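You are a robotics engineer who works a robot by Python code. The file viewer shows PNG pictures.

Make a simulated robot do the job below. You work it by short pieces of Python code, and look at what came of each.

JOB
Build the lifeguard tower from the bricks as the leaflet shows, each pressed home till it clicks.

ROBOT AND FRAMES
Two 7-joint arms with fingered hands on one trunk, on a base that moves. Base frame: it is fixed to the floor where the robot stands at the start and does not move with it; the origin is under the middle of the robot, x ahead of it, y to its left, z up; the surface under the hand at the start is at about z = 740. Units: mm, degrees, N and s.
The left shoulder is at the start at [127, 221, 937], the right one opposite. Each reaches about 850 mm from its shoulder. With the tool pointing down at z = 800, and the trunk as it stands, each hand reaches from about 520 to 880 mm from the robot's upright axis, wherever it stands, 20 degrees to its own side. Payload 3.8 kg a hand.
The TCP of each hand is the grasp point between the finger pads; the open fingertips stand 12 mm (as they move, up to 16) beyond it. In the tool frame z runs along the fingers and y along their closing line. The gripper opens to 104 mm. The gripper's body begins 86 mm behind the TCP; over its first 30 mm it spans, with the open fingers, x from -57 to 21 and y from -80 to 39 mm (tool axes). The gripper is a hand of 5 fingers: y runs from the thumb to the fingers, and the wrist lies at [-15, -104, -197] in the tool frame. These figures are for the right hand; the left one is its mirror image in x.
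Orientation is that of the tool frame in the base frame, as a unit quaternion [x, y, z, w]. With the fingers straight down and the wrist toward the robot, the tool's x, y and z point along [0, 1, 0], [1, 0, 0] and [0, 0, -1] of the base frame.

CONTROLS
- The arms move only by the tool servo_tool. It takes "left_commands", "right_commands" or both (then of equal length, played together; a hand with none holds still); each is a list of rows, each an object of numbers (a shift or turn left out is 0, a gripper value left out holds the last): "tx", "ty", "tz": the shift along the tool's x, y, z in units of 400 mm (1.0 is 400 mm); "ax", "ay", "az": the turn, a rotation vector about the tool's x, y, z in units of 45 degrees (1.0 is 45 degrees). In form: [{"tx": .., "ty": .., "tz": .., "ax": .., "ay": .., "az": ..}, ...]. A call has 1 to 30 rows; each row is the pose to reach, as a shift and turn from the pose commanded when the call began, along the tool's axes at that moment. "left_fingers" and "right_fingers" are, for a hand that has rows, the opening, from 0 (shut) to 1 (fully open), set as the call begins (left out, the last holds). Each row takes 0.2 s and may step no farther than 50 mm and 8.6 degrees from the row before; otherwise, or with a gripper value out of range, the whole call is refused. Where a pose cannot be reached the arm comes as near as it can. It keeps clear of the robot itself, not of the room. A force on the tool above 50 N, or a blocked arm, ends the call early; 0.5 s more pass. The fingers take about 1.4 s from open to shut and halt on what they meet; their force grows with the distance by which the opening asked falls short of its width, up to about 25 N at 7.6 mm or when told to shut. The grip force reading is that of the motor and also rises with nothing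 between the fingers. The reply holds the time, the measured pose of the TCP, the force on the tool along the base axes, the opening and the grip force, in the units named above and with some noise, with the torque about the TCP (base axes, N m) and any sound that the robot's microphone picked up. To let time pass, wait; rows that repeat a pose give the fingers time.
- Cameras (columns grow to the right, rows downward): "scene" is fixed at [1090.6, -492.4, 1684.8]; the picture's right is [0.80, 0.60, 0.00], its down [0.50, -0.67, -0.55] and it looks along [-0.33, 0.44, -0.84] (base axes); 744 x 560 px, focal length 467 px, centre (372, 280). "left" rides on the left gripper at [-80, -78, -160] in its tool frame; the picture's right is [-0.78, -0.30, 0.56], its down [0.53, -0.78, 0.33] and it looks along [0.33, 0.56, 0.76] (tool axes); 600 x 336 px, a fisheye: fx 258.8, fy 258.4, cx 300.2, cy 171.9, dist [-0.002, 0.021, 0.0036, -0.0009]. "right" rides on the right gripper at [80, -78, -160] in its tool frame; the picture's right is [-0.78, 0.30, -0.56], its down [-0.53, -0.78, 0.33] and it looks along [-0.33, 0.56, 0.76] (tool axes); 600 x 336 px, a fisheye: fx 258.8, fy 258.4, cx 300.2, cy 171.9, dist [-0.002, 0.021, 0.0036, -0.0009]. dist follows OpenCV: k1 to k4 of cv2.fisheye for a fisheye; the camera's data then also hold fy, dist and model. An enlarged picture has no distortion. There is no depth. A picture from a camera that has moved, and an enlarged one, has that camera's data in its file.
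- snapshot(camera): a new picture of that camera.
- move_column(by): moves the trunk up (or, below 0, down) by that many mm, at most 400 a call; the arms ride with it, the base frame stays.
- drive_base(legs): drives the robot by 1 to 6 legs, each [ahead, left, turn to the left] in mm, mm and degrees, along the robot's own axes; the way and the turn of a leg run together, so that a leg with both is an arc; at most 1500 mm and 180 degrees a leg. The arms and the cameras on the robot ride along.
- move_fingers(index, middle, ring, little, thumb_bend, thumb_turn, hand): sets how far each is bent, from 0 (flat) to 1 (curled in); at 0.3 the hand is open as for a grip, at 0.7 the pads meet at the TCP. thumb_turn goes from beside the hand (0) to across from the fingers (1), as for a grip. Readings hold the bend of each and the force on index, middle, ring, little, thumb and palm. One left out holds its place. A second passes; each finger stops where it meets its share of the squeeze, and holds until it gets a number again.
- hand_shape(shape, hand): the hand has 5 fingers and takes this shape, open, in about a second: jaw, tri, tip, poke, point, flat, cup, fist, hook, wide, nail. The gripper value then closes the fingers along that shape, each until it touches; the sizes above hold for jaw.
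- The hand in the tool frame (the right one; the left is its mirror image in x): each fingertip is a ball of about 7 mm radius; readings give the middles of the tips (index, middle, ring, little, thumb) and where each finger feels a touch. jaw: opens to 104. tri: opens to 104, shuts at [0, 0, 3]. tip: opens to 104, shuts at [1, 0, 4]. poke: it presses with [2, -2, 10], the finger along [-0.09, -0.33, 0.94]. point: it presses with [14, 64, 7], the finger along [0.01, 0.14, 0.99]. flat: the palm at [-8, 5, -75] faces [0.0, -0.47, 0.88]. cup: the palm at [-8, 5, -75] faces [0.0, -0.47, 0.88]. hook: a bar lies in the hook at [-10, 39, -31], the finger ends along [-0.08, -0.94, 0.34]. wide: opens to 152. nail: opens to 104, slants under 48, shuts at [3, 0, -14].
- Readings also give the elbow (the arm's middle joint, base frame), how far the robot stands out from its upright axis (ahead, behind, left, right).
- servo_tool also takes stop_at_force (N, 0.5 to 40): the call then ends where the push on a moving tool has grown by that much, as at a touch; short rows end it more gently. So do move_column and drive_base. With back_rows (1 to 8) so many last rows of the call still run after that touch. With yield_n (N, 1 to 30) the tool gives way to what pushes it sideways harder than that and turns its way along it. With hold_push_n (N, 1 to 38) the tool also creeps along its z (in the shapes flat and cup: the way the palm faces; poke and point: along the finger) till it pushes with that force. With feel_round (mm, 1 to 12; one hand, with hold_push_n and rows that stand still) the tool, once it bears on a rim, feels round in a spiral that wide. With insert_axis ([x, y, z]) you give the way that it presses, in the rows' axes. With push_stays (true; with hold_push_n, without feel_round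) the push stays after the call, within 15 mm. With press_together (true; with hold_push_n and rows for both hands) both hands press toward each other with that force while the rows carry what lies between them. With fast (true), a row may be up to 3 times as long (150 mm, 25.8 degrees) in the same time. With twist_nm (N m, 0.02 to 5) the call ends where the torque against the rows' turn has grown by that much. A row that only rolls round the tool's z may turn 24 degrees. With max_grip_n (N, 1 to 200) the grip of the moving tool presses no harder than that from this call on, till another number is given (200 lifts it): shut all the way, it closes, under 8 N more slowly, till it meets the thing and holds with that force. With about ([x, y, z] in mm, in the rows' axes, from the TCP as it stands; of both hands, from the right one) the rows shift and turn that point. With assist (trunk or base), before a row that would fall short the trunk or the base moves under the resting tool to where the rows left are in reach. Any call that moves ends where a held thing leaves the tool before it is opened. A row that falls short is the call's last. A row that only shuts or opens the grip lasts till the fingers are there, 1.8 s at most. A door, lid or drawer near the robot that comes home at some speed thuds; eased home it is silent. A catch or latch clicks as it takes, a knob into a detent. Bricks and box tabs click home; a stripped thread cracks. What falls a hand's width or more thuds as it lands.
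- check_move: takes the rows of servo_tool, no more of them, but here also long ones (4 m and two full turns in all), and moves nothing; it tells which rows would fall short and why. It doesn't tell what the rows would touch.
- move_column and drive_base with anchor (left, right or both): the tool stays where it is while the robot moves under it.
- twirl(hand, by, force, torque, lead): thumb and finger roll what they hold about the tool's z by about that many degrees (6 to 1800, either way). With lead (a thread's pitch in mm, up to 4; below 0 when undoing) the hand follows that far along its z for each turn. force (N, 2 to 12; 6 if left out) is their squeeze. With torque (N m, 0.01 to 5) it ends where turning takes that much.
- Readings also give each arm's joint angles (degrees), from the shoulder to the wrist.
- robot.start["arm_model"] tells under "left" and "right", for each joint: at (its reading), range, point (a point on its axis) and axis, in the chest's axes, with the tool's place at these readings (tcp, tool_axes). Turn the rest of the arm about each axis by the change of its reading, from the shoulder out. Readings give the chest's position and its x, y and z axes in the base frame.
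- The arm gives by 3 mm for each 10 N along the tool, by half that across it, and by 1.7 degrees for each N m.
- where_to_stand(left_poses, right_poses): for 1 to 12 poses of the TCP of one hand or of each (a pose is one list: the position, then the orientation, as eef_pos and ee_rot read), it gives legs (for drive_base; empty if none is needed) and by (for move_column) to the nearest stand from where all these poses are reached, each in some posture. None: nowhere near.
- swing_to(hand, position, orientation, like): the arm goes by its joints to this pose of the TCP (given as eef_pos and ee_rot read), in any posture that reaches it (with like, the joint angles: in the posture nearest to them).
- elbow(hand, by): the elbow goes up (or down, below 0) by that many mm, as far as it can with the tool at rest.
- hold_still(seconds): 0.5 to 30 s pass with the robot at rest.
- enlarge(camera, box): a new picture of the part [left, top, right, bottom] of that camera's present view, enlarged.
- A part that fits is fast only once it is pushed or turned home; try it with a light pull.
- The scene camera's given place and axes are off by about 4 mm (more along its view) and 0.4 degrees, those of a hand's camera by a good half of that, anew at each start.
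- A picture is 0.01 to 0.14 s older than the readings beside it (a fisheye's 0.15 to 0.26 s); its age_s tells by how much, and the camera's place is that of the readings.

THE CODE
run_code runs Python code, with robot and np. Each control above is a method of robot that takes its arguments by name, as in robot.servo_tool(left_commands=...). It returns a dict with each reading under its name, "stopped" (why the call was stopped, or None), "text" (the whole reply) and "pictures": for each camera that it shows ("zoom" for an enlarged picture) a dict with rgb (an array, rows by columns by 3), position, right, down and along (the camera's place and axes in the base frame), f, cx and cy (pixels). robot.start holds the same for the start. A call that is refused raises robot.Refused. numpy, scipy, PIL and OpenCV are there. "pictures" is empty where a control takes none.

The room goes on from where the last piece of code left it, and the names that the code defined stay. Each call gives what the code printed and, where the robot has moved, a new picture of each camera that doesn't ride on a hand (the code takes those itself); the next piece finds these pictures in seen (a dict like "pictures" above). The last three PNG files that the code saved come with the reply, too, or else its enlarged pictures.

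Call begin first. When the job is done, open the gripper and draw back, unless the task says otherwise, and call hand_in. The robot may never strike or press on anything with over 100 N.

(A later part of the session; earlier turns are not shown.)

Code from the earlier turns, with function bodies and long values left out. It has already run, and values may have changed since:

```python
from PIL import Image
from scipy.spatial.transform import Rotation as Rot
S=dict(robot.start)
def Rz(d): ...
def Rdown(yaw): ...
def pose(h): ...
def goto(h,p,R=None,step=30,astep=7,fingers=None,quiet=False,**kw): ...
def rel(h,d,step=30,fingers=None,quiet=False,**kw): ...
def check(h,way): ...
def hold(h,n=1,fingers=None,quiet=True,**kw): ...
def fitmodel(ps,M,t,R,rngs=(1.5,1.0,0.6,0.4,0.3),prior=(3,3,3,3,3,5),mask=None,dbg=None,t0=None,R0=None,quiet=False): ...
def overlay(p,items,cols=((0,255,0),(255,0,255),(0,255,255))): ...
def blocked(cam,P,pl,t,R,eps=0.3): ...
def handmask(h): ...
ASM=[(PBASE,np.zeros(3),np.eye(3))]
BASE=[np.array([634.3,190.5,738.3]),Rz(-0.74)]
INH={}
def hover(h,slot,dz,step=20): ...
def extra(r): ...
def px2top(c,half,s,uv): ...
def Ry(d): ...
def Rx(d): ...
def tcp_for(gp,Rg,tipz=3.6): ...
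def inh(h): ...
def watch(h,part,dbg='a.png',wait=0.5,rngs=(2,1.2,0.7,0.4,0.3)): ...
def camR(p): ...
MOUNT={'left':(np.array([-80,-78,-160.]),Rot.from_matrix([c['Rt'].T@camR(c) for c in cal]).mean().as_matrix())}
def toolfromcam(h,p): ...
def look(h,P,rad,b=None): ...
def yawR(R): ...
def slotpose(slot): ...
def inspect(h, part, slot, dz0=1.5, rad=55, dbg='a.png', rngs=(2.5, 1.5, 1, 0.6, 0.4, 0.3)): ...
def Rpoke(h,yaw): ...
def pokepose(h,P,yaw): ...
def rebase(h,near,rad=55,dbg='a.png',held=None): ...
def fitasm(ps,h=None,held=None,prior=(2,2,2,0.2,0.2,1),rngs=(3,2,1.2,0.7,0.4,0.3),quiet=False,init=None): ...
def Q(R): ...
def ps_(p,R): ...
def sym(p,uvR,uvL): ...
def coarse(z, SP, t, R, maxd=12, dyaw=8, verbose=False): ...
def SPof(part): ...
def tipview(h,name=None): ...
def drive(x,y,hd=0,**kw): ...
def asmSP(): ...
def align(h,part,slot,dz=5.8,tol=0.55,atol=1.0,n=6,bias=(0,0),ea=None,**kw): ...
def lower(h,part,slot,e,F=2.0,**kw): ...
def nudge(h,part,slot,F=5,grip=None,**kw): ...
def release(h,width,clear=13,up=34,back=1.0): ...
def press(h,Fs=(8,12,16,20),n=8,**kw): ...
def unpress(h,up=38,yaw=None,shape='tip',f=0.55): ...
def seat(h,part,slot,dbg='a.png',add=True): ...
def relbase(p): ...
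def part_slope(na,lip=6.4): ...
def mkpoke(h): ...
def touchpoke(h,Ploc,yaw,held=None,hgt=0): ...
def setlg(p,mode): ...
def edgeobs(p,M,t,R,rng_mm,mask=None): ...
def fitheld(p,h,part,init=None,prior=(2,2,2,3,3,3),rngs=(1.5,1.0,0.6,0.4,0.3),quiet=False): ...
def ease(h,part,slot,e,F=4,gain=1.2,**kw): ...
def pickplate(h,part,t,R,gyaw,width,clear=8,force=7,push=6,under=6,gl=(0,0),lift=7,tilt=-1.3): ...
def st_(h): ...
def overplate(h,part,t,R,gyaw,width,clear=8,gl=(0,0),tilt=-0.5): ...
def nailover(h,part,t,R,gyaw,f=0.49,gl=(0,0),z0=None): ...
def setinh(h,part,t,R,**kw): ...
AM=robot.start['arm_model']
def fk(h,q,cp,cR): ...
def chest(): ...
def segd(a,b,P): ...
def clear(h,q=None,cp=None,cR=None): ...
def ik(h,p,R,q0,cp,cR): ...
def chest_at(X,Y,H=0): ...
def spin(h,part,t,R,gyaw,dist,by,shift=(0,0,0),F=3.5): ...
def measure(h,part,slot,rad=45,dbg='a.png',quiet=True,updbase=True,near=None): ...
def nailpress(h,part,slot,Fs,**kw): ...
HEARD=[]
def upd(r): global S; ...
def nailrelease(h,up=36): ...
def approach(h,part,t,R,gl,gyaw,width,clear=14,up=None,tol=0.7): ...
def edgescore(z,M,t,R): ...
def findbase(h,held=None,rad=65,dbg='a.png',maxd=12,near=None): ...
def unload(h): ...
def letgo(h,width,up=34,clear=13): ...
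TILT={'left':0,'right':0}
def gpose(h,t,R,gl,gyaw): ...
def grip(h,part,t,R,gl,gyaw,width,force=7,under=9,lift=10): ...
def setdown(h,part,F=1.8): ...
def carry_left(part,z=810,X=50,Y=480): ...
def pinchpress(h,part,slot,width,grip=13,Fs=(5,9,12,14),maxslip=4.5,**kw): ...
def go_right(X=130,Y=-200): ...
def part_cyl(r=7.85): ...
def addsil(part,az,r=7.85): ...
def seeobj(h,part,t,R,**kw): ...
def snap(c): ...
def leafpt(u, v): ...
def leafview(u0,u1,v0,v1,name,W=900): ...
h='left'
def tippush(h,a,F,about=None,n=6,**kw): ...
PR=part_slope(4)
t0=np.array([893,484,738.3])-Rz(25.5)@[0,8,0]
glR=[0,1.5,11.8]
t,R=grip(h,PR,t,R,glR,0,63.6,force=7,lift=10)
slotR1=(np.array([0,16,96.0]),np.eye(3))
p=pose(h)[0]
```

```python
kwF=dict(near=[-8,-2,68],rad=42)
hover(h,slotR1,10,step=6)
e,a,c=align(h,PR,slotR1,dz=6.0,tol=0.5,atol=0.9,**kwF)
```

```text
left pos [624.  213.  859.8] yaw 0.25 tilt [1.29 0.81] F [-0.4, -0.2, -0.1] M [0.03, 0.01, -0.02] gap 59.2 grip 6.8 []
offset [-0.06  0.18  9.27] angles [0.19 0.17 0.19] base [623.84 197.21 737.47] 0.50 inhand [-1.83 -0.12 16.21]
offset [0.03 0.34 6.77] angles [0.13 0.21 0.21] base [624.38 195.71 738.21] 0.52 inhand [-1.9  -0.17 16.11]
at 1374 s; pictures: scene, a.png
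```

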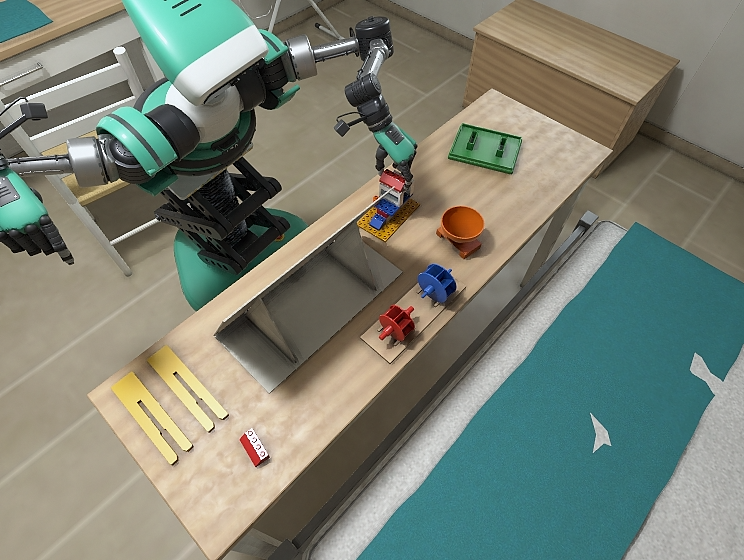

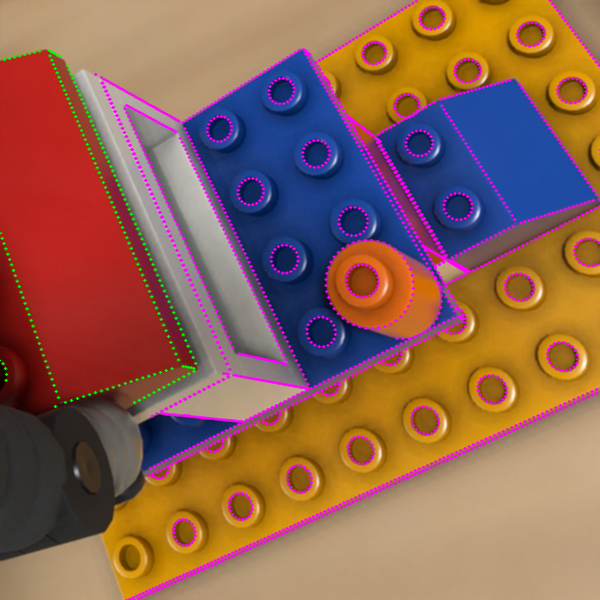

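```python
e,a,c=lower(h,PR,slotR1,e,**kwF); print(st_(h),S['left_contact_force'])
if np.abs(e[:2]).max()<0.8 and e[2]<4.3:
    ok=pinchpress(h,PR,slotR1,63.6,grip=13,Fs=(4,8,11),**kwF); print(ok,st_(h))
```

```text
left pos [625.5 212.3 851.7] yaw 0.33 tilt [1.21 0.73] F [-1.2, 0.3, 2.1] M [0.01, -0.07, -0.01] gap 58.4 grip 7.0 ["stopped in row 8 (left hand): the force on the tool changed by as much as was asked; the commanded pose now lies on the row's line, as far along as the tool got"]
offset [0.25 0.24 3.03] angles [-0.36  0.12 -0.26] base [622.08 195.71 737.01] 0.50 inhand [-1.77 -0.44 15.34]
[np.float64(623.2285386036087), np.float64(213.59977529669086), np.float64(851.3717078470347)] ff [6.4, 6.1] touch [[0.2, 30.9, 3.8], [-0.2, -33.2, 3.3]] tips [0.1, 36.4, 3.4] [0.2, -37.9, 3.1] [-0.1, 0.5, 1.4]
  F 4 [-1.0, 0.3, 4.9] [12.6, 13.0]
offset [-1.91 -2.09  6.18] angles [-1.85  2.15  1.15] base [624.05 196.58 738.14] 0.65 inhand [-3.31 -2.56 11.7 ]
False [np.float64(624.8505712143817), np.float64(213.50198238062157), np.float64(852.0693758193469)] ff [12.6, 13.0] touch [[1.4, 31.2, 4.1], [-0.2, -32.6, 3.3]] tips [0.6, 35.3, 3.8] [0.4, -37.5, 2.8]
at 1380 s; pictures: scene, a.png
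```

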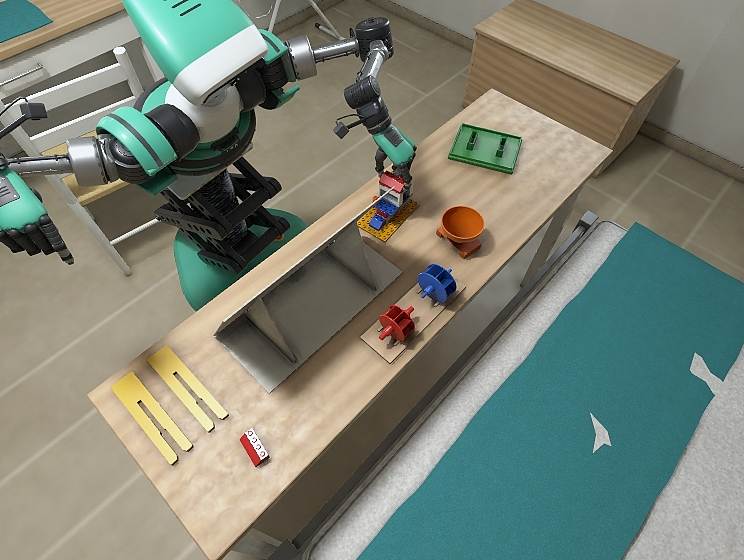

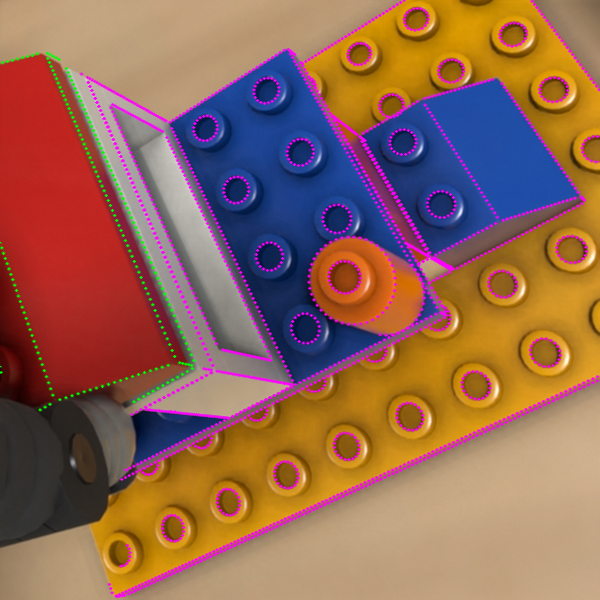

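```python
upd(robot.hold_still(seconds=0.5))
ts,Rs=slotpose(slotR1); z=look(h,ts+[0,0,8],42)
Image.fromarray(z['rgb']).save('b.png')
M=PR['M']; M=M[~handmask(h)(z['position'],M[:,:3]@Rs.T+ts)]
res=[]
for dz in (1.5,2.5,3.5):
    t1,R1=fitmodel(z,M,ts+[0,0,dz],Rs,rngs=(0.8,0.6,0.4,0.3),prior=(.3,.3,2,1.5,1.5,.5),quiet=True); print(t1-ts,np.degrees(Rot.from_matrix(R1@Rs.T).as_rotvec()),edgescore(z,M,t1,R1)); res.append((t1,R1))
Image.fromarray(overlay(z,[(M,*res[1])])).save('a.png'); print(S['left_mean force'])
```

```text
[0.11 0.1  3.06] [-0.69  0.1  -0.24] 0.6911588
[0.1  0.1  3.06] [-0.67  0.11 -0.24] 0.69329834
[0.1  0.1  3.08] [-0.68  0.13 -0.24] 0.6933838
[-0.43, 0.25, 4.62]
at 1381 s; pictures: scene, b.png, a.png
```

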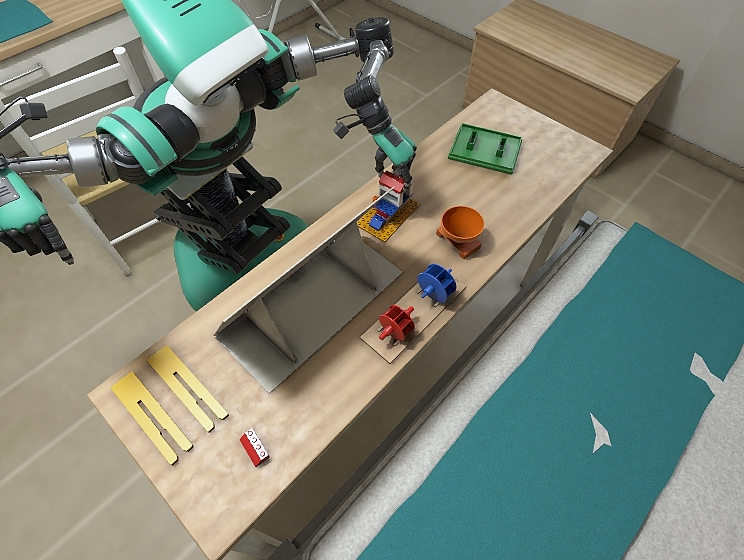

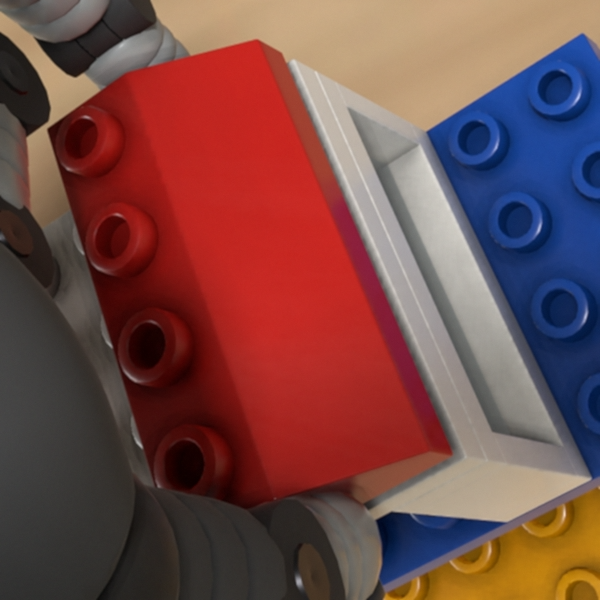

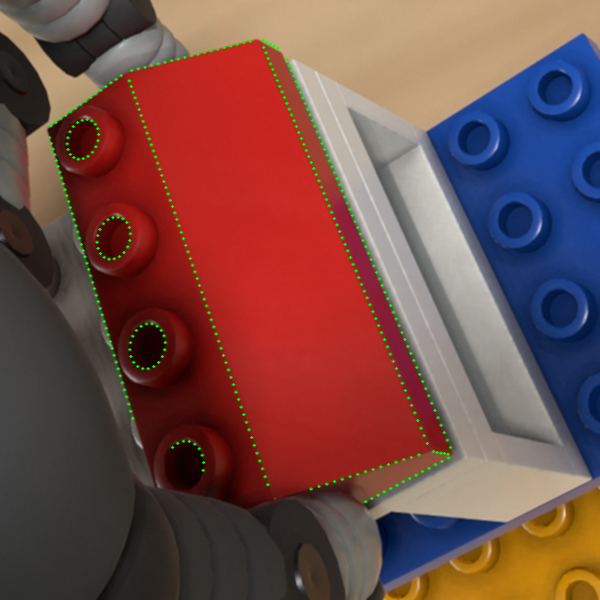

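```python
def ms(h,part,slot,dz=2.0,near=(-8,-2,68),rad=55,dbg='a.png'):
    upd(robot.hold_still(seconds=0.5)); b=snap(h); ts,Rs=slotpose(slot)
    z2=look(h,BASE[0]+np.array(near),rad,b); z=look(h,ts+[0,0,8],42,b)
    M2,t2,R2=fitasm(z2,h,(part,ts+[0,0,dz],Rs),quiet=True); BASE[0],BASE[1]=t2,R2; ts,Rs=slotpose(slot)
    M=part['M']; P=M[:,:3]@Rs.T+ts+[0,0,dz]; bl=handmask(h)(z['position'],P)
    for q,a_,b_ in ASM: bl|=blocked(z['position'],P,q['pl'],t2+R2@a_,R2@b_)
    M=M[~bl]; best=None
    for d in (0.3,1.6,3):
        t1,R1=fitmodel(z,M,ts+[0,0,d],Rs,rngs=(1.0,0.7,0.4,0.3),prior=(.3,.3,2,2,1.5,.5),quiet=True); s=edgescore(z,M,t1,R1)
        if best is None or s>best[0]: best=(s,t1,R1)
    s,t1,R1=best; e=t1-ts; a=np.degrees(Rot.from_matrix(R1@Rs.T).as_rotvec())
    INH[h]=(z['Rt'].T@(t1-z['tcp']),z['Rt'].T@R1)
    if dbg: Image.fromarray(overlay(z,[(M,t1,R1)])).save(dbg)
    print('  ms',e,a,'score %.2f'%s,'base',t2,'inh',INH[h][0],'F',S[h+'_mean force'],'ff',[S[h+'_finger forces'][i] for i in (0,4)]); return e,a
hold(h,3,(63.6-11)/104,max_grip_n=19); e,a=ms(h,PR,slotR1)
n0=len(HEARD)
for i in range(3):
    rel(h,[0,0,-1.4],step=0.7,quiet=True); e,a=ms(h,PR,slotR1)
    if len(HEARD)>n0 or np.abs(a).max()>3 or INH[h][0][2]<11: break
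```

```text
ms [0.13 0.08 2.95] [-0.58  0.07 -0.29] score 0.70 base [623.44 195.16 738.78] inh [-1.79 -0.59 14.87] F [-0.29, 0.95, 2.33] ff [13.9, 14.3]
  ms [0.1  0.07 3.04] [-0.55  0.04 -0.3 ] score 0.70 base [623.54 195.15 738.66] inh [-1.73 -0.57 14.74] F [-0.29, 0.48, 4.12] ff [14.0, 14.3]
  ms [0.11 0.06 2.97] [-0.55  0.   -0.29] score 0.70 base [622.69 195.63 737.01] inh [-1.7  -0.67 14.46] F [-0.48, 1.04, 5.96] ff [14.0, 14.4]
  ms [0.12 0.05 2.84] [-0.66 -0.04 -0.27] score 0.70 base [622.69 195.45 737.14] inh [-1.62 -0.64 14.31] F [-0.66, 0.6, 8.08] ff [13.7, 14.4]
at 1385 s; pictures: scene, a.png
```

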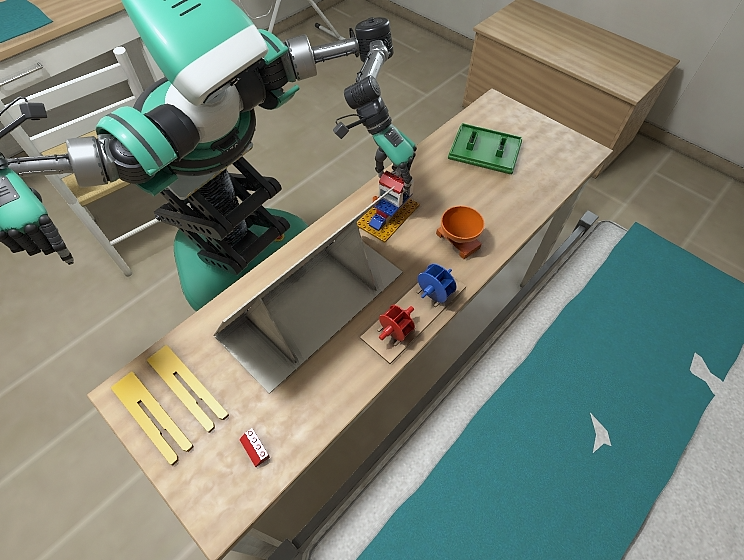

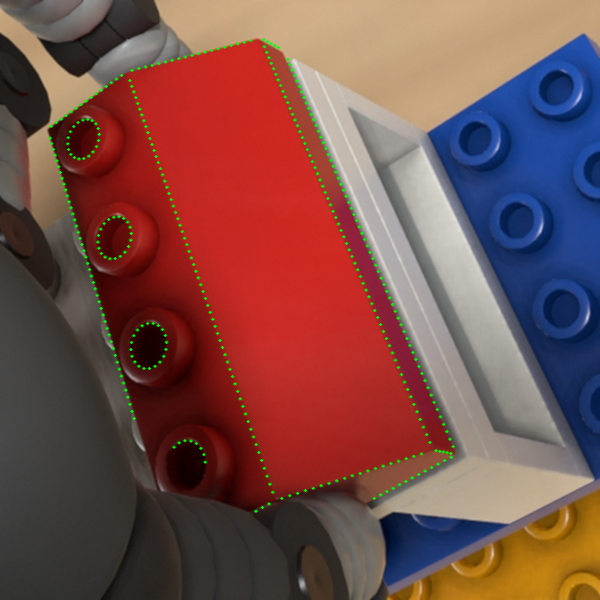

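```python
hold(h,3,(63.6-15)/104,max_grip_n=21); e,a=ms(h,PR,slotR1); print(st_(h))
for i in range(5):
    rel(h,[0,0,-1.6],step=0.8,quiet=True); e,a=ms(h,PR,slotR1)
    if len(HEARD)>n0 or np.abs(a).max()>3 or INH[h][0][2]<11: break
print(st_(h))
```

```text
ms [0.09 0.07 2.83] [-0.66 -0.14 -0.27] score 0.68 base [622.66 195.51 736.96] inh [-1.91 -0.55 14.11] F [-0.76, 0.8, 7.56] ff [20.2, 20.8]
[np.float64(623.550931609808), np.float64(213.42641926834006), np.float64(849.8942634024216)] ff [20.2, 20.8] touch [[0.4, 29.8, 3.8], [0.1, -33.0, 3.2]] tips [0.3, 34.7, 3.3] [0.1, -37.1, 2.7]
  ms [0.09 0.05 2.81] [-0.67 -0.16 -0.26] score 0.68 base [623.34 194.26 737.91] inh [-1.87 -0.66 13.87] F [-0.58, 1.12, 9.45] ff [18.4, 18.9]
  ms [0.06 0.03 2.74] [-0.92 -0.23 -0.29] score 0.69 base [624.42 195.25 738.34] inh [-2.08 -0.59 13.52] F [0.42, 0.82, 12.35] ff [18.7, 18.8]
  ms [-0.02 -0.02  2.73] [-1.22 -0.33 -0.27] score 0.69 base [623.22 195.68 738.01] inh [-1.51 -0.36 13.31] F [0.69, -0.82, 13.26] ff [18.5, 17.7]
  ms [ 0.02 -0.01  2.57] [-1.67 -0.27 -0.23] score 0.69 base [624.32 194.8  737.23] inh [-1.82 -0.79 13.03] F [-1.33, 0.02, 15.3] ff [19.2, 20.1]
  ms [0.08 0.08 1.85] [-4.72 -0.24 -0.22] score 0.67 base [623.32 193.86 738.8 ] inh [-2.09 -0.72 12.66] F [-0.82, 0.14, 17.06] ff [20.1, 20.5]
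[np.float64(624.3155716542103), np.float64(211.8790333334826), np.float64(849.3306791100338)] ff [20.1, 20.5] touch [[1.0, 31.2, 4.0], [0.7, -33.0, 3.2]] tips [1.0, 33.9, 4.1] [-0.5, -38.4, 3.4]
at 1393 s; pictures: scene, a.png
```

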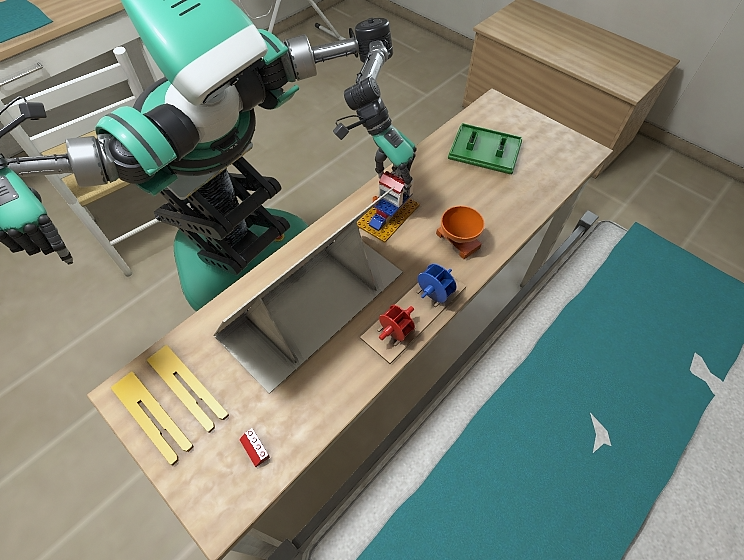

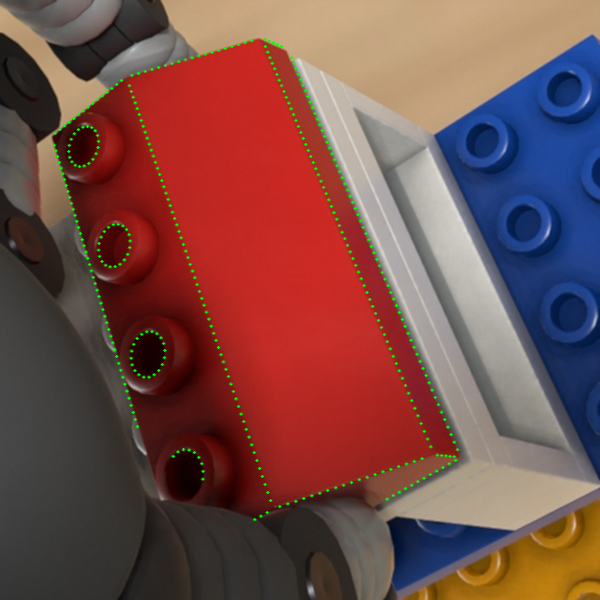

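```python
for i in range(5):
    rel(h,[0,-0.35,-1.4],step=0.8,quiet=True); e,a=ms(h,PR,slotR1)
    if len(HEARD)>n0 or abs(a[0])>7.5 or abs(a[1])>3 or INH[h][0][2]<9.5: break
print(st_(h),HEARD[-1:])
```

```text
ms [ 0.06 -0.08  1.28] [-6.21 -0.39 -0.18] score 0.66 base [624.09 195.01 737.81] inh [-1.78 -0.89 12.19] F [-1.01, 0.93, 17.53] ff [19.5, 20.1]
  ms [-0.17 -0.41  1.12] [-4.7  -0.2   0.17] score 0.54 base [623.27 195.37 738.49] inh [-1.52 -1.18 11.65] F [-0.44, 0.59, 18.56] ff [18.3, 19.0]
   >>> 1395.8 heard: click
left pos [624.6 210.6 845.7] yaw 0.00 tilt [1.13 0.  ] F [0.0, 0.6, 20.1] M [0.04, 0.06, 0.02] gap 53.8 grip 17.8 ['heard: click']
  ms [ 0.06  0.29 -0.15] [-0.42 -0.38 -0.07] score 0.71 base [622.67 195.07 737.49] inh [-0.37 -0.84 12.16] F [-0.59, 0.14, 19.65] ff [18.4, 19.0]
[np.float64(623.8948016477657), np.float64(211.67058697623065), np.float64(845.4699255338489)] ff [18.4, 19.0] touch [[1.6, 31.0, 3.5], [1.1, -33.3, 2.5]] tips [1.5, 34.5, 3.7] [0.6, -37.3, 2.2] [(1395.8, 'heard: click')]
at 1396 s; pictures: scene, a.png
```

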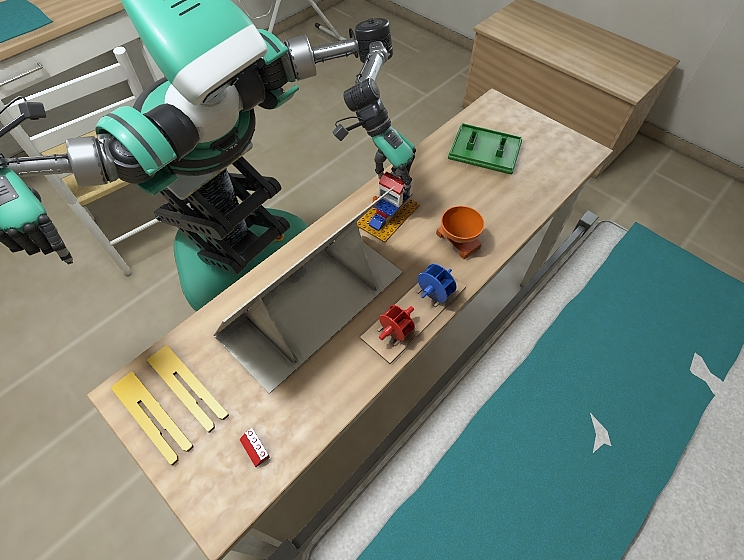

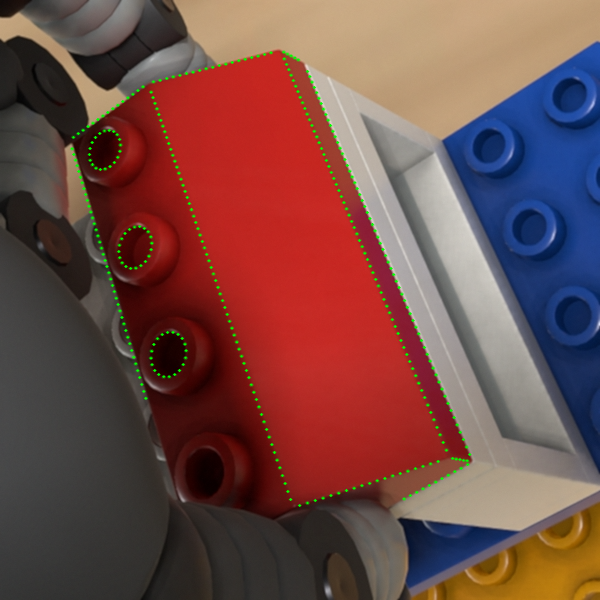

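```python
letgo(h,63.6,up=36,clear=14); hold(h,1,max_grip_n=200)
seat(h,PR,slotR1); print(HEARD[-2:],len(ASM))
```

```text
offset [-0.05  0.16 -0.27] angles [-0.49 -0.65 -0.13] base [622.92 194.9  738.01] 0.23
seat height 0.09
[(1319.3, 'heard: click'), (1395.8, 'heard: click')] 12
at 1409 s; pictures: scene, a.png
```

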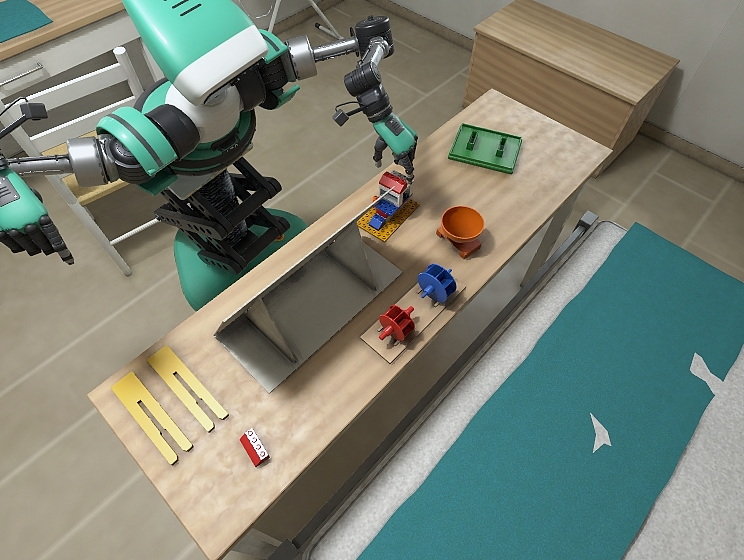

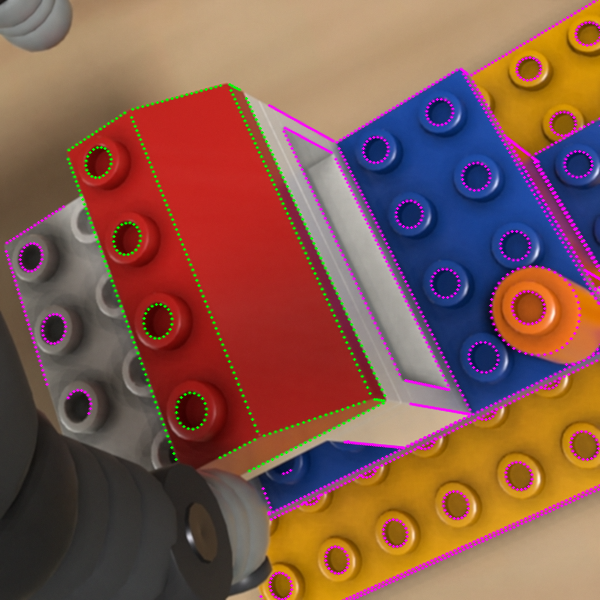

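```python
rel(h,[0,0,70],step=15,quiet=True)
goto('left',relbase([440,440,990]),Rdown(0),quiet=True)
goto('right',relbase([420,-420,980]),Rdown(0),quiet=True)
drive(30,-200); print(clear('right'),clear('left'))
drive(130,-195); print(pose('right')[0],clear('right'),clear('left'))
h='right'
t0=np.array([786,-443,738.5])-Rz(-16)@[0,8,0]
for z_ in (900,810,755):
    q=ik(h,np.array([t0[0],t0[1],z_]),Rdown(-16)) if False else None
check(h,[(np.array([700,-520,880]),Rdown(-16)),(np.array([t0[0],t0[1],810]),Rdown(-16)),(np.array([t0[0],t0[1],753]),Rdown(-16))])
```

```text
base [26.7, -208.9, 0.1] [] None
{'fore': 471, 'upper': 436, 'hand': 382, 'cam': 383} {'fore': 438, 'upper': 457, 'hand': 325, 'cam': 368}
base [131.0, -194.4, 0.4] [] None
[ 555.4 -607.   979.8] {'fore': 397, 'upper': 344, 'hand': 318, 'cam': 301} {'fore': 366, 'upper': 368, 'hand': 264, 'cam': 286}
every row is in reach
right fingertips at the last pose, as now bent (base frame): [[820.0, -462.0, 748.0], [777.0, -459.0, 799.0], [769.0, -473.0, 807.0], [765.0, -485.0, 814.0], [746.0, -441.0, 749.0]]
at 1418 s; pictures: scene
```

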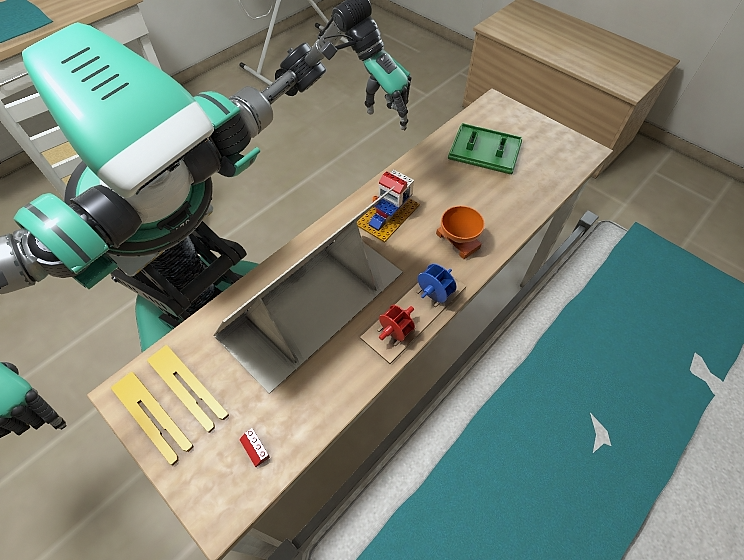

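```python
cp,cR=chest(); q0=np.array(S['right_joint angles'])
for tl in (0,12,20):
    TILT['right']=tl
    for up in (0,30,60):
        p,Rg=gpose(h,t0,Rz(-16),glR,0); q,err=ik(h,p+[0,0,up],Rg,q0,cp,cR); print(tl,up,round(err,1),clear(h,q,cp,cR),np.round(q))
```

```text
0 0 0.0 {'fore': 97, 'upper': 311, 'hand': 97, 'cam': 94} [ 89.  56. -58. 106.  47. -85.  58.]
0 30 0.0 {'fore': 92, 'upper': 311, 'hand': 92, 'cam': 79} [ 93.  55. -57. 105.  50. -88.  57.]
0 60 0.0 {'fore': 90, 'upper': 310, 'hand': 90, 'cam': 65} [ 97.  55. -57. 104.  52. -91.  56.]
12 0 0.0 {'fore': 135, 'upper': 325, 'hand': 135, 'cam': 89} [ 82.  62. -52. 108.  54. -74.  61.]
12 30 0.0 {'fore': 132, 'upper': 325, 'hand': 132, 'cam': 76} [ 86.  61. -51. 107.  56. -77.  60.]
12 60 0.0 {'fore': 130, 'upper': 324, 'hand': 130, 'cam': 64} [ 91.  61. -51. 107.  59. -80.  59.]
20 0 0.0 {'fore': 160, 'upper': 332, 'hand': 160, 'cam': 97} [ 78.  65. -48. 108.  58. -65.  62.]
20 30 0.0 {'fore': 157, 'upper': 332, 'hand': 157, 'cam': 85} [ 82.  65. -48. 108.  61. -69.  61.]
20 60 0.0 {'fore': 156, 'upper': 331, 'hand': 155, 'cam': 76} [ 86.  65. -48. 108.  63. -72.  60.]
at 1418 s; pictures: none, as the robot has not moved
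```

```python
TILT['right']=20
p,Rg=gpose(h,t0,Rz(-16),glR,0)
goto(h,[620,-590,900],Rg,step=20,astep=5,fingers=0.76,quiet=True); print(clear(h))
goto(h,[770,-560,805],Rg,step=20,quiet=True); print(clear(h))
goto(h,p+[0,-30,40],Rg,step=10,stop_at_force=3,quiet=True); print(clear(h))
t,R=seeobj(h,PR,t0,Rz(-16),maxd=12,dbg='a.png'); print(t,yawR(R))
```

```text
{'fore': 353, 'upper': 344, 'hand': 294, 'cam': 250}
{'fore': 266, 'upper': 343, 'hand': 264, 'cam': 176}
{'fore': 185, 'upper': 335, 'hand': 185, 'cam': 106}
  fit [ 786.84 -448.28  738.29] [  0.11   0.02 -15.64] n 210 inl 0.76
[ 786.84 -448.28  738.29] -15.641709654646037
at 1426 s; pictures: scene, a.png
```

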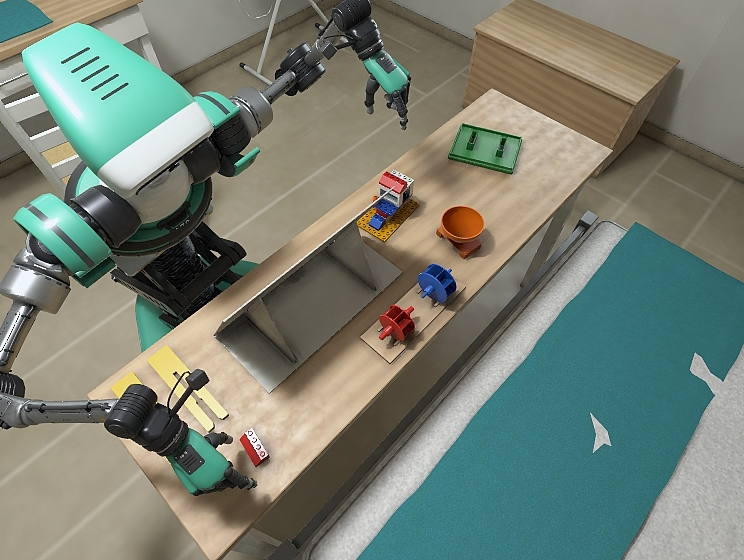

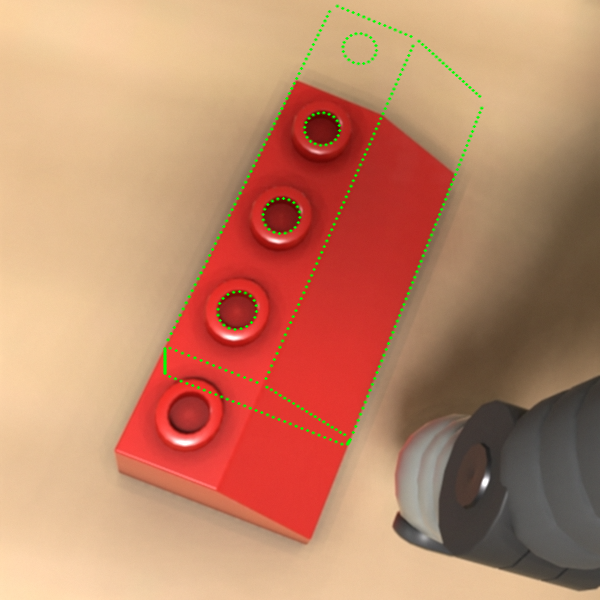

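```python
t,R=seeobj(h,PR,t+R@[-16,0,0],R,maxd=4,dbg='a.png'); print(t,yawR(R))
p,Rg=gpose(h,t,R,glR,0)
for up in (0,26):
    q,err=ik(h,p+[0,0,up],Rg,np.array(S['right_joint angles']),*chest()); print(up,round(err,1),clear(h,q,*chest()))
```

```text
fit [ 771.84 -444.12  738.02] [  0.02  -0.06 -15.66] n 376 inl 0.85
[ 771.84 -444.12  738.02] -15.662081110928863
0 0.0 {'fore': 154, 'upper': 334, 'hand': 154, 'cam': 85}
26 0.0 {'fore': 152, 'upper': 334, 'hand': 152, 'cam': 75}
at 1427 s; pictures: scene, a.png
```

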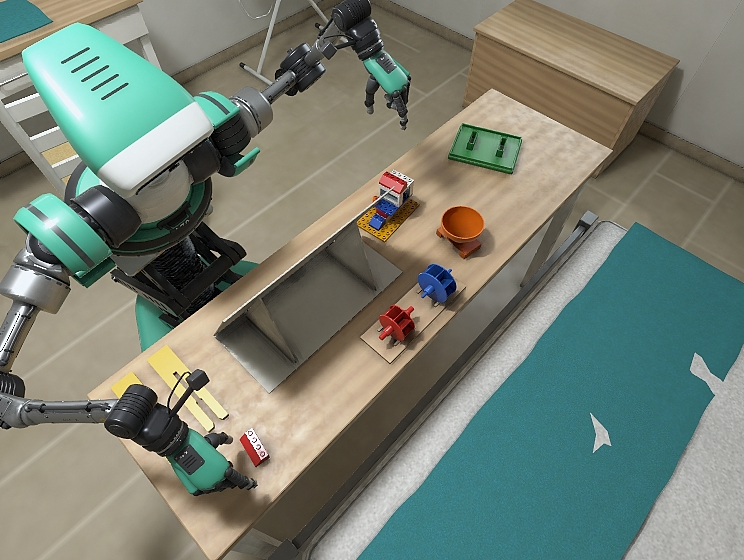

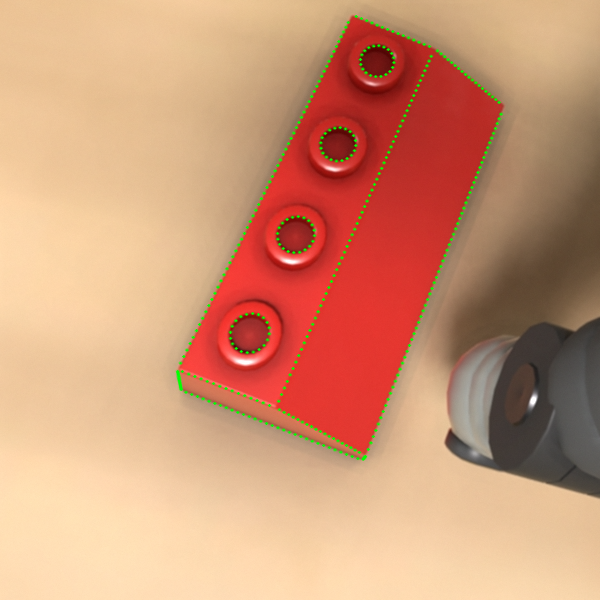

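```python
glT=[0,3,12.0]
t,R=approach(h,PR,t,R,glT,0,63.6,up=22); print(clear(h))
t,R=grip(h,PR,t,R,glT,0,63.6,force=7,lift=10); print(st_(h),clear(h))
```

```text
fit [ 771.68 -444.5   739.03] [ -0.08   0.07 -15.68] n 319 inl 0.76
  fit [ 771.68 -444.37  738.24] [ -0.22  -0.13 -15.7 ] n 328 inl 0.76
err [-0.12 -0.25 -1.81] -0.2
  fit [ 770.69 -445.57  738.79] [ -0.23  -0.11 -15.67] n 334 inl 0.78
err [0.29 0.2  0.32] -0.2
{'fore': 153, 'upper': 333, 'hand': 153, 'cam': 84}
[771.9, -442.8, 754.7] ff [6.2, 6.2] touch [[1.6, 30.7, 4.3], [0.1, -33.5, 2.6]] tips [1.0, 34.6, 4.0] [-0.4, -38.6, 2.8]
  fit [ 769.47 -445.15  739.06] [ -0.21   0.07 -15.32] n 310 inl 0.77
inhand [-6.3  -1.59 13.42] [1.02 0.01 0.69] world [ 769.75 -443.6   749.85] [  0.07   1.15 -15.72] gap 58.8 ff [6.2, 0.0, 0.1, 0.0, 6.2, 0.1]
[np.float64(771.6535253339872), np.float64(-442.7486605782011), np.float64(764.6139088345789)] ff [6.2, 6.2] touch [[0.1, 31.8, 4.8], [0.3, -32.5, 3.1]] tips [0.8, 36.1, 4.3] [0.9, -38.0, 3.3] {'fore': 152, 'upper': 333, 'hand': 152, 'cam': 81}
at 1436 s; pictures: scene, a.png
```

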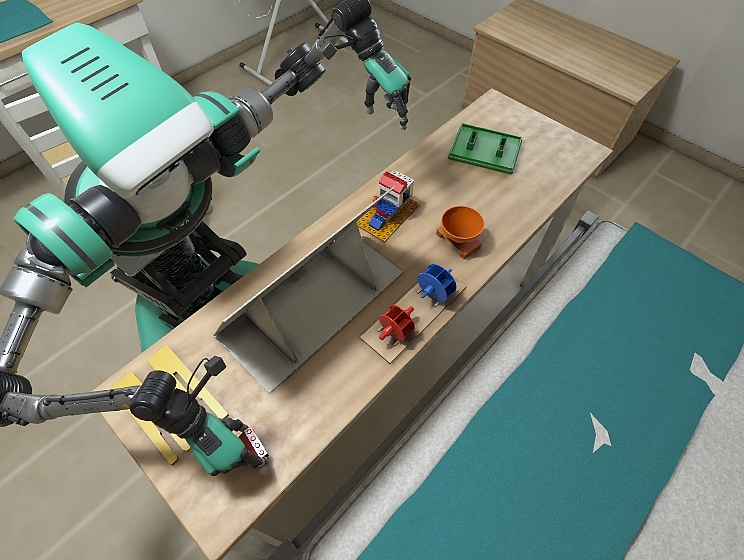

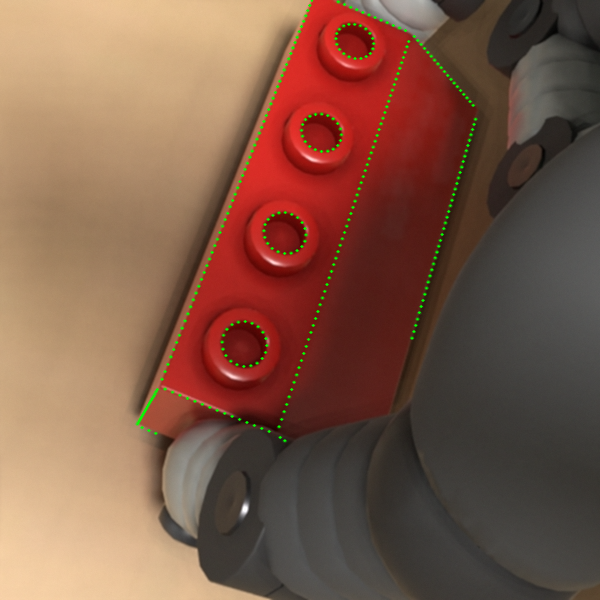

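```python
p,R0=pose(h)
goto(h,[765,-550,795],step=10,quiet=True); print(clear(h))
Rg=Rdown(0)@Ry(20)
goto(h,[612,-545,900],Rg,step=14,astep=4,quiet=True); print(clear(h))
drive(-8,-125); print(pose(h)[0],clear(h))
assert pose(h)[0][0]<490
drive(50,480); print(pose(h)[0],clear(h))
watch(h,PR,rngs=(1.5,1,.6,.4,.3),dbg=None); print(S['right_joint angles'])
def Rg_(y): return Rdown(y)@Ry(20)
check(h,[(np.array([560,300,930]),Rg_(40)),(np.array([640,400,900]),Rg_(90)),(np.array([640,400,755]),Rg_(90))])
```

```text
{'fore': 258, 'upper': 343, 'hand': 256, 'cam': 168}
{'fore': 334, 'upper': 345, 'hand': 254, 'cam': 237}
base [-6.9, -125.2, -0.1] [] None
[ 471.8 -476.7  899.6] {'fore': 375, 'upper': 458, 'hand': 260, 'cam': 303}
base [54.0, 490.7, -0.4] [] None
[526.7 135.5 899.7] {'fore': 296, 'upper': 477, 'hand': 175, 'cam': 284}
inhand [-6.46 -1.42 13.89] [0.64 0.34 0.36] world [526.55 134.52 882.6 ] [ 0.26  0.54 -1.21] gap 59.0 ff [6.1, 0.0, 0.0, 0.1, 6.0, 0.0]
[87.2, 109.8, -42.6, 121.8, 113.4, -62.2, 25.0]
every row is in reach
right fingertips at the last pose, as now bent (base frame): [[638.0, 434.0, 753.0], [668.0, 398.0, 809.0], [685.0, 396.0, 810.0], [698.0, 395.0, 810.0], [638.0, 361.0, 754.0]]
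at 1448 s; pictures: scene, 2412_zoom.png
```

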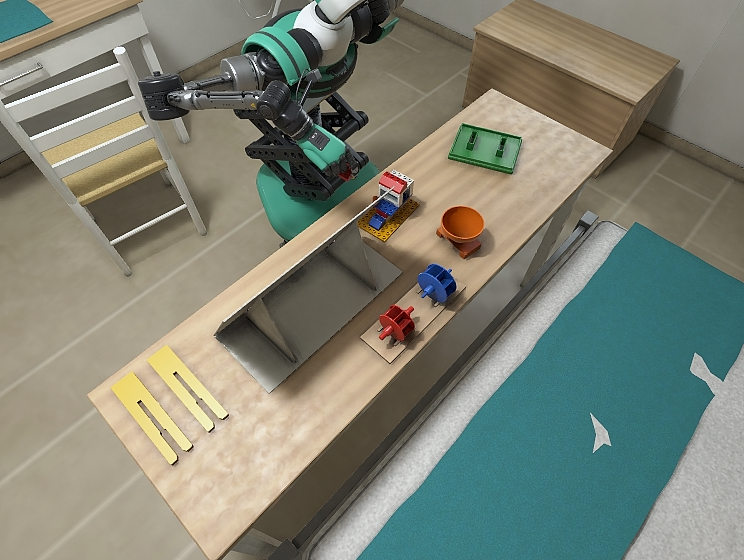

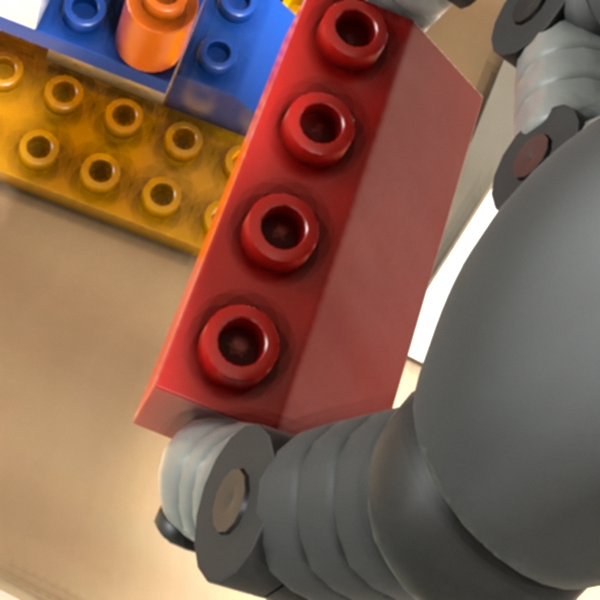

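```python
def towerclear(h,q=None):
    cp,cR=chest(); q=S[h+'_joint angles'] if q is None else q
    p,R,pts=fk(h,q,cp,cR); sg=1 if h=='left' else -1; cam=p+R@MOUNT[h][0]
    TP=np.array([BASE[0]+BASE[1]@[a,b,z] for a in (-32,0,32) for b in (0,32,64) for z in (60,120)])
    return dict(fore=round(segd(pts[3],pts[5],TP)),hand=round(segd(pts[5],p+R@[15*sg,-20,-90],TP)),cam=round(segd(cam,cam+1,TP)),elbow=np.round(pts[3]).tolist())
goto(h,[527,150,930],step=10,quiet=True)
drive(60,640); print(pose(h)[0],clear(h),towerclear(h))
cp,cR=chest(); q=np.array(S['right_joint angles'])
for P_,y_ in (([580,360,930],30),([620,410,920],60),([640,420,900],90),([640,420,820],90),([640,420,755],90)):
    q,err=ik(h,np.array(P_,float),Rg_(y_),q,cp,cR); print(P_,y_,round(err,1),np.round(q),clear(h,q,cp,cR),towerclear(h,q))
```

```text
base [52.8, 645.1, -0.0] [] None
[534.5 304.2 932.8] {'fore': 341, 'upper': 500, 'hand': 256, 'cam': 375} {'fore': 302, 'hand': 172, 'cam': 293, 'elbow': [137.0, 135.0, 991.0]}
[580, 360, 930] 30 0.0 [ 94.  76. -38. 104. 112. -85.   8.] {'fore': 271, 'upper': 361, 'hand': 259, 'cam': 356} {'fore': 243, 'hand': 160, 'cam': 277, 'elbow': [270.0, 141.0, 933.0]}
[620, 410, 920] 60 0.0 [ 102.   53.  -44.   83.  112. -100.  -16.] {'fore': 237, 'upper': 283, 'hand': 240, 'cam': 332} {'fore': 174, 'hand': 180, 'cam': 259, 'elbow': [374.0, 200.0, 920.0]}
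[640, 420, 900] 90 0.0 [ 115.   40.  -64.   59.  121. -112.  -48.] {'fore': 241, 'upper': 290, 'hand': 253, 'cam': 295} {'fore': 157, 'hand': 188, 'cam': 235, 'elbow': [422.0, 254.0, 957.0]}
[640, 420, 820] 90 0.0 [ 107.   43.  -65.   66.  120. -105.  -53.] {'fore': 222, 'upper': 274, 'hand': 240, 'cam': 276} {'fore': 107, 'hand': 142, 'cam': 163, 'elbow': [411.0, 239.0, 922.0]}
[640, 420, 755] 90 0.0 [100.  45. -67.  67. 118. -99. -57.] {'fore': 211, 'upper': 266, 'hand': 239, 'cam': 265} {'fore': 65, 'hand': 109, 'cam': 112, 'elbow': [405.0, 235.0, 897.0]}
at 1451 s; pictures: scene
```

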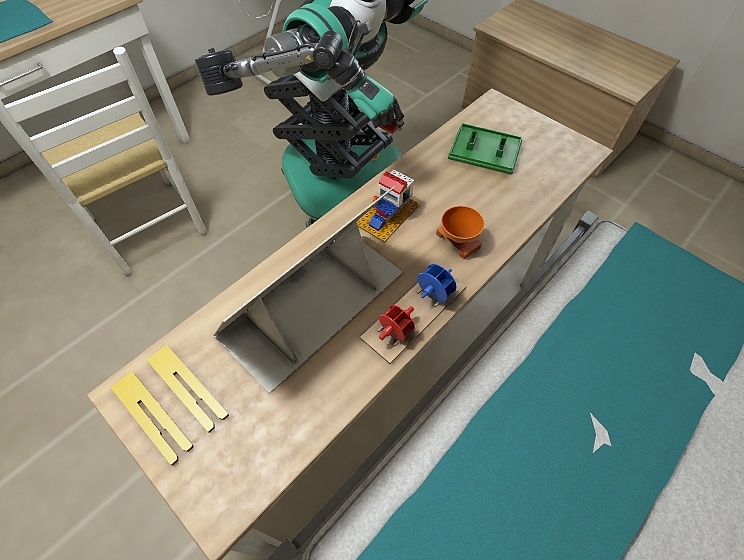

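```python
sc=seen['scene']
def pix2w(u,v,z):
    d=np.array(sc['along'])+np.array(sc['right'])*(u-sc['cx'])/sc['f']+np.array(sc['down'])*(v-sc['cy'])/sc['f']; c=np.array(sc['position']); return c+d*(z-c[2])/d[2]
print([np.round(pix2w(u,v,750)) for u,v in ((462,124),(522,138),(514,173),(449,157))])
def tc(h,q,cp,cR):
    p,R,pts=fk(h,q,cp,cR); sg=1 if h=='left' else -1; cam=p+R@MOUNT[h][0]
    TP=np.array([BASE[0]+BASE[1]@[a,b,z] for a in (-32,0,32) for b in (0,32,64) for z in (60,120)])
    return dict(fore=round(segd(pts[3],pts[5],TP)),hand=round(segd(pts[5],p+R@[15*sg,-20,-90],TP)),cam=round(segd(cam,cam+1,TP)),elbow=np.round(pts[3]).tolist())
for dx,dy,P_ in ((0,150,[640,430]),(60,150,[740,440]),(120,150,[780,450]),(120,200,[800,470])):
    q=np.array(S['right_joint angles'])
    for y_,z_ in ((30,930),(60,900),(90,850),(90,755)):
        q,err=ik(h,np.array(P_+[z_],float),Rg_(y_),q,cp+[dx,dy,0],cR)
    print(dx,dy,P_,round(err,1),np.round(q),tc(h,q,cp+[dx,dy,0],cR))
print(AM['right']['range'])
```

```text
[array([595., 622., 750.]), array([771., 675., 750.]), array([822., 527., 750.]), array([641., 472., 750.])]
0 150 [640, 430] 0.0 [ 124.   47. -113.   46.  143. -103.  -85.] {'fore': 112, 'hand': 117, 'cam': 119, 'elbow': [397.0, 374.0, 966.0]}
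60 150 [740, 440] 2.5 [ 119.   27. -131.   13.  161. -112.  -95.] {'fore': 154, 'hand': 189, 'cam': 142, 'elbow': [511.0, 456.0, 942.0]}
120 150 [780, 450] 0.0 [ -52.  141.   49.   39.  157. -101.  -89.] {'fore': 160, 'hand': 229, 'cam': 171, 'elbow': [541.0, 406.0, 980.0]}
120 200 [800, 470] 8.1 [ 119.   29. -132.   13.  161. -112.  -97.] {'fore': 203, 'hand': 251, 'cam': 194, 'elbow': [568.0, 498.0, 943.0]}
[[-66.0, 170.0], [-23.0, 147.0], [-147.0, 147.0], [2.0, 144.0], [-164.0, 164.0], [-115.0, 115.0], [-172.0, 172.0]]
at 1451 s; pictures: none, as the robot has not moved
```

```python
print('chest',[np.round(pix2w(u,v,z)) for u,v,z in ((474,28,480),(630,100,480),(463,105,0))])
for dx,dy,P_,yy in ((0,0,[730,410],90),(60,0,[730,410],90),(80,60,[730,410],90),(80,60,[730,410],80),(80,60,[760,425],85),(120,60,[760,425],85)):
    q=np.array(S['right_joint angles'])
    for y_,z_ in ((15,930),(30,930),(60,900),(yy,850),(yy,755)):
        q,err=ik(h,np.array(P_+[z_],float),Rg_(y_),q,cp+[dx,dy,0],cR)
    print(dx,dy,P_,yy,round(err,1),np.round(q),tc(h,q,cp+[dx,dy,0],cR))
cpl=cp+[-23,-585,0]
for yy in (-90,-100):
    q=np.array([133.2, 78.9, -81.2, 97.5, 90.6, -80.4, 10.9])
    for y_ in (-30,-60,yy): q,err=ik('left',np.array([745,418,755.]),Rdown(y_),q,cpl+[60,60,0],cR)
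    print('left',yy,round(err,1),np.round(q))
```

```text
chest [array([ 132., 1585.,  480.]), array([ 927., 1494.,  480.]), array([ 115., 1663.,    0.])]
0 0 [730, 410] 90 33.5 [-63. 144.  84.  46. 134. -91. -72.] {'fore': 92, 'hand': 131, 'cam': 102, 'elbow': [435.0, 273.0, 949.0]}
60 0 [730, 410] 90 0.0 [-56. 142.  68.  53. 146. -92. -73.] {'fore': 98, 'hand': 166, 'cam': 118, 'elbow': [487.0, 263.0, 971.0]}
80 60 [730, 410] 90 0.0 [-45. 140.  45.  55. 160. -92. -84.] {'fore': 118, 'hand': 166, 'cam': 118, 'elbow': [489.0, 307.0, 1004.0]}
80 60 [730, 410] 80 0.0 [-42. 135.  44.  62. 160. -84. -76.] {'fore': 111, 'hand': 151, 'cam': 115, 'elbow': [471.0, 288.0, 1010.0]}
80 60 [760, 425] 85 0.0 [-55. 142.  63.  46. 150. -94. -76.] {'fore': 113, 'hand': 192, 'cam': 140, 'elbow': [505.0, 320.0, 973.0]}
120 60 [760, 425] 85 0.0 [-41. 136.  44.  64. 160. -85. -78.] {'fore': 125, 'hand': 192, 'cam': 140, 'elbow': [513.0, 291.0, 1014.0]}
left -90 0.0 [110.  49. -79.  58. 120. -89. -81.]
left -100 0.0 [110.  44. -79.  50. 120. -97. -91.]
at 1451 s; pictures: none, as the robot has not moved
```

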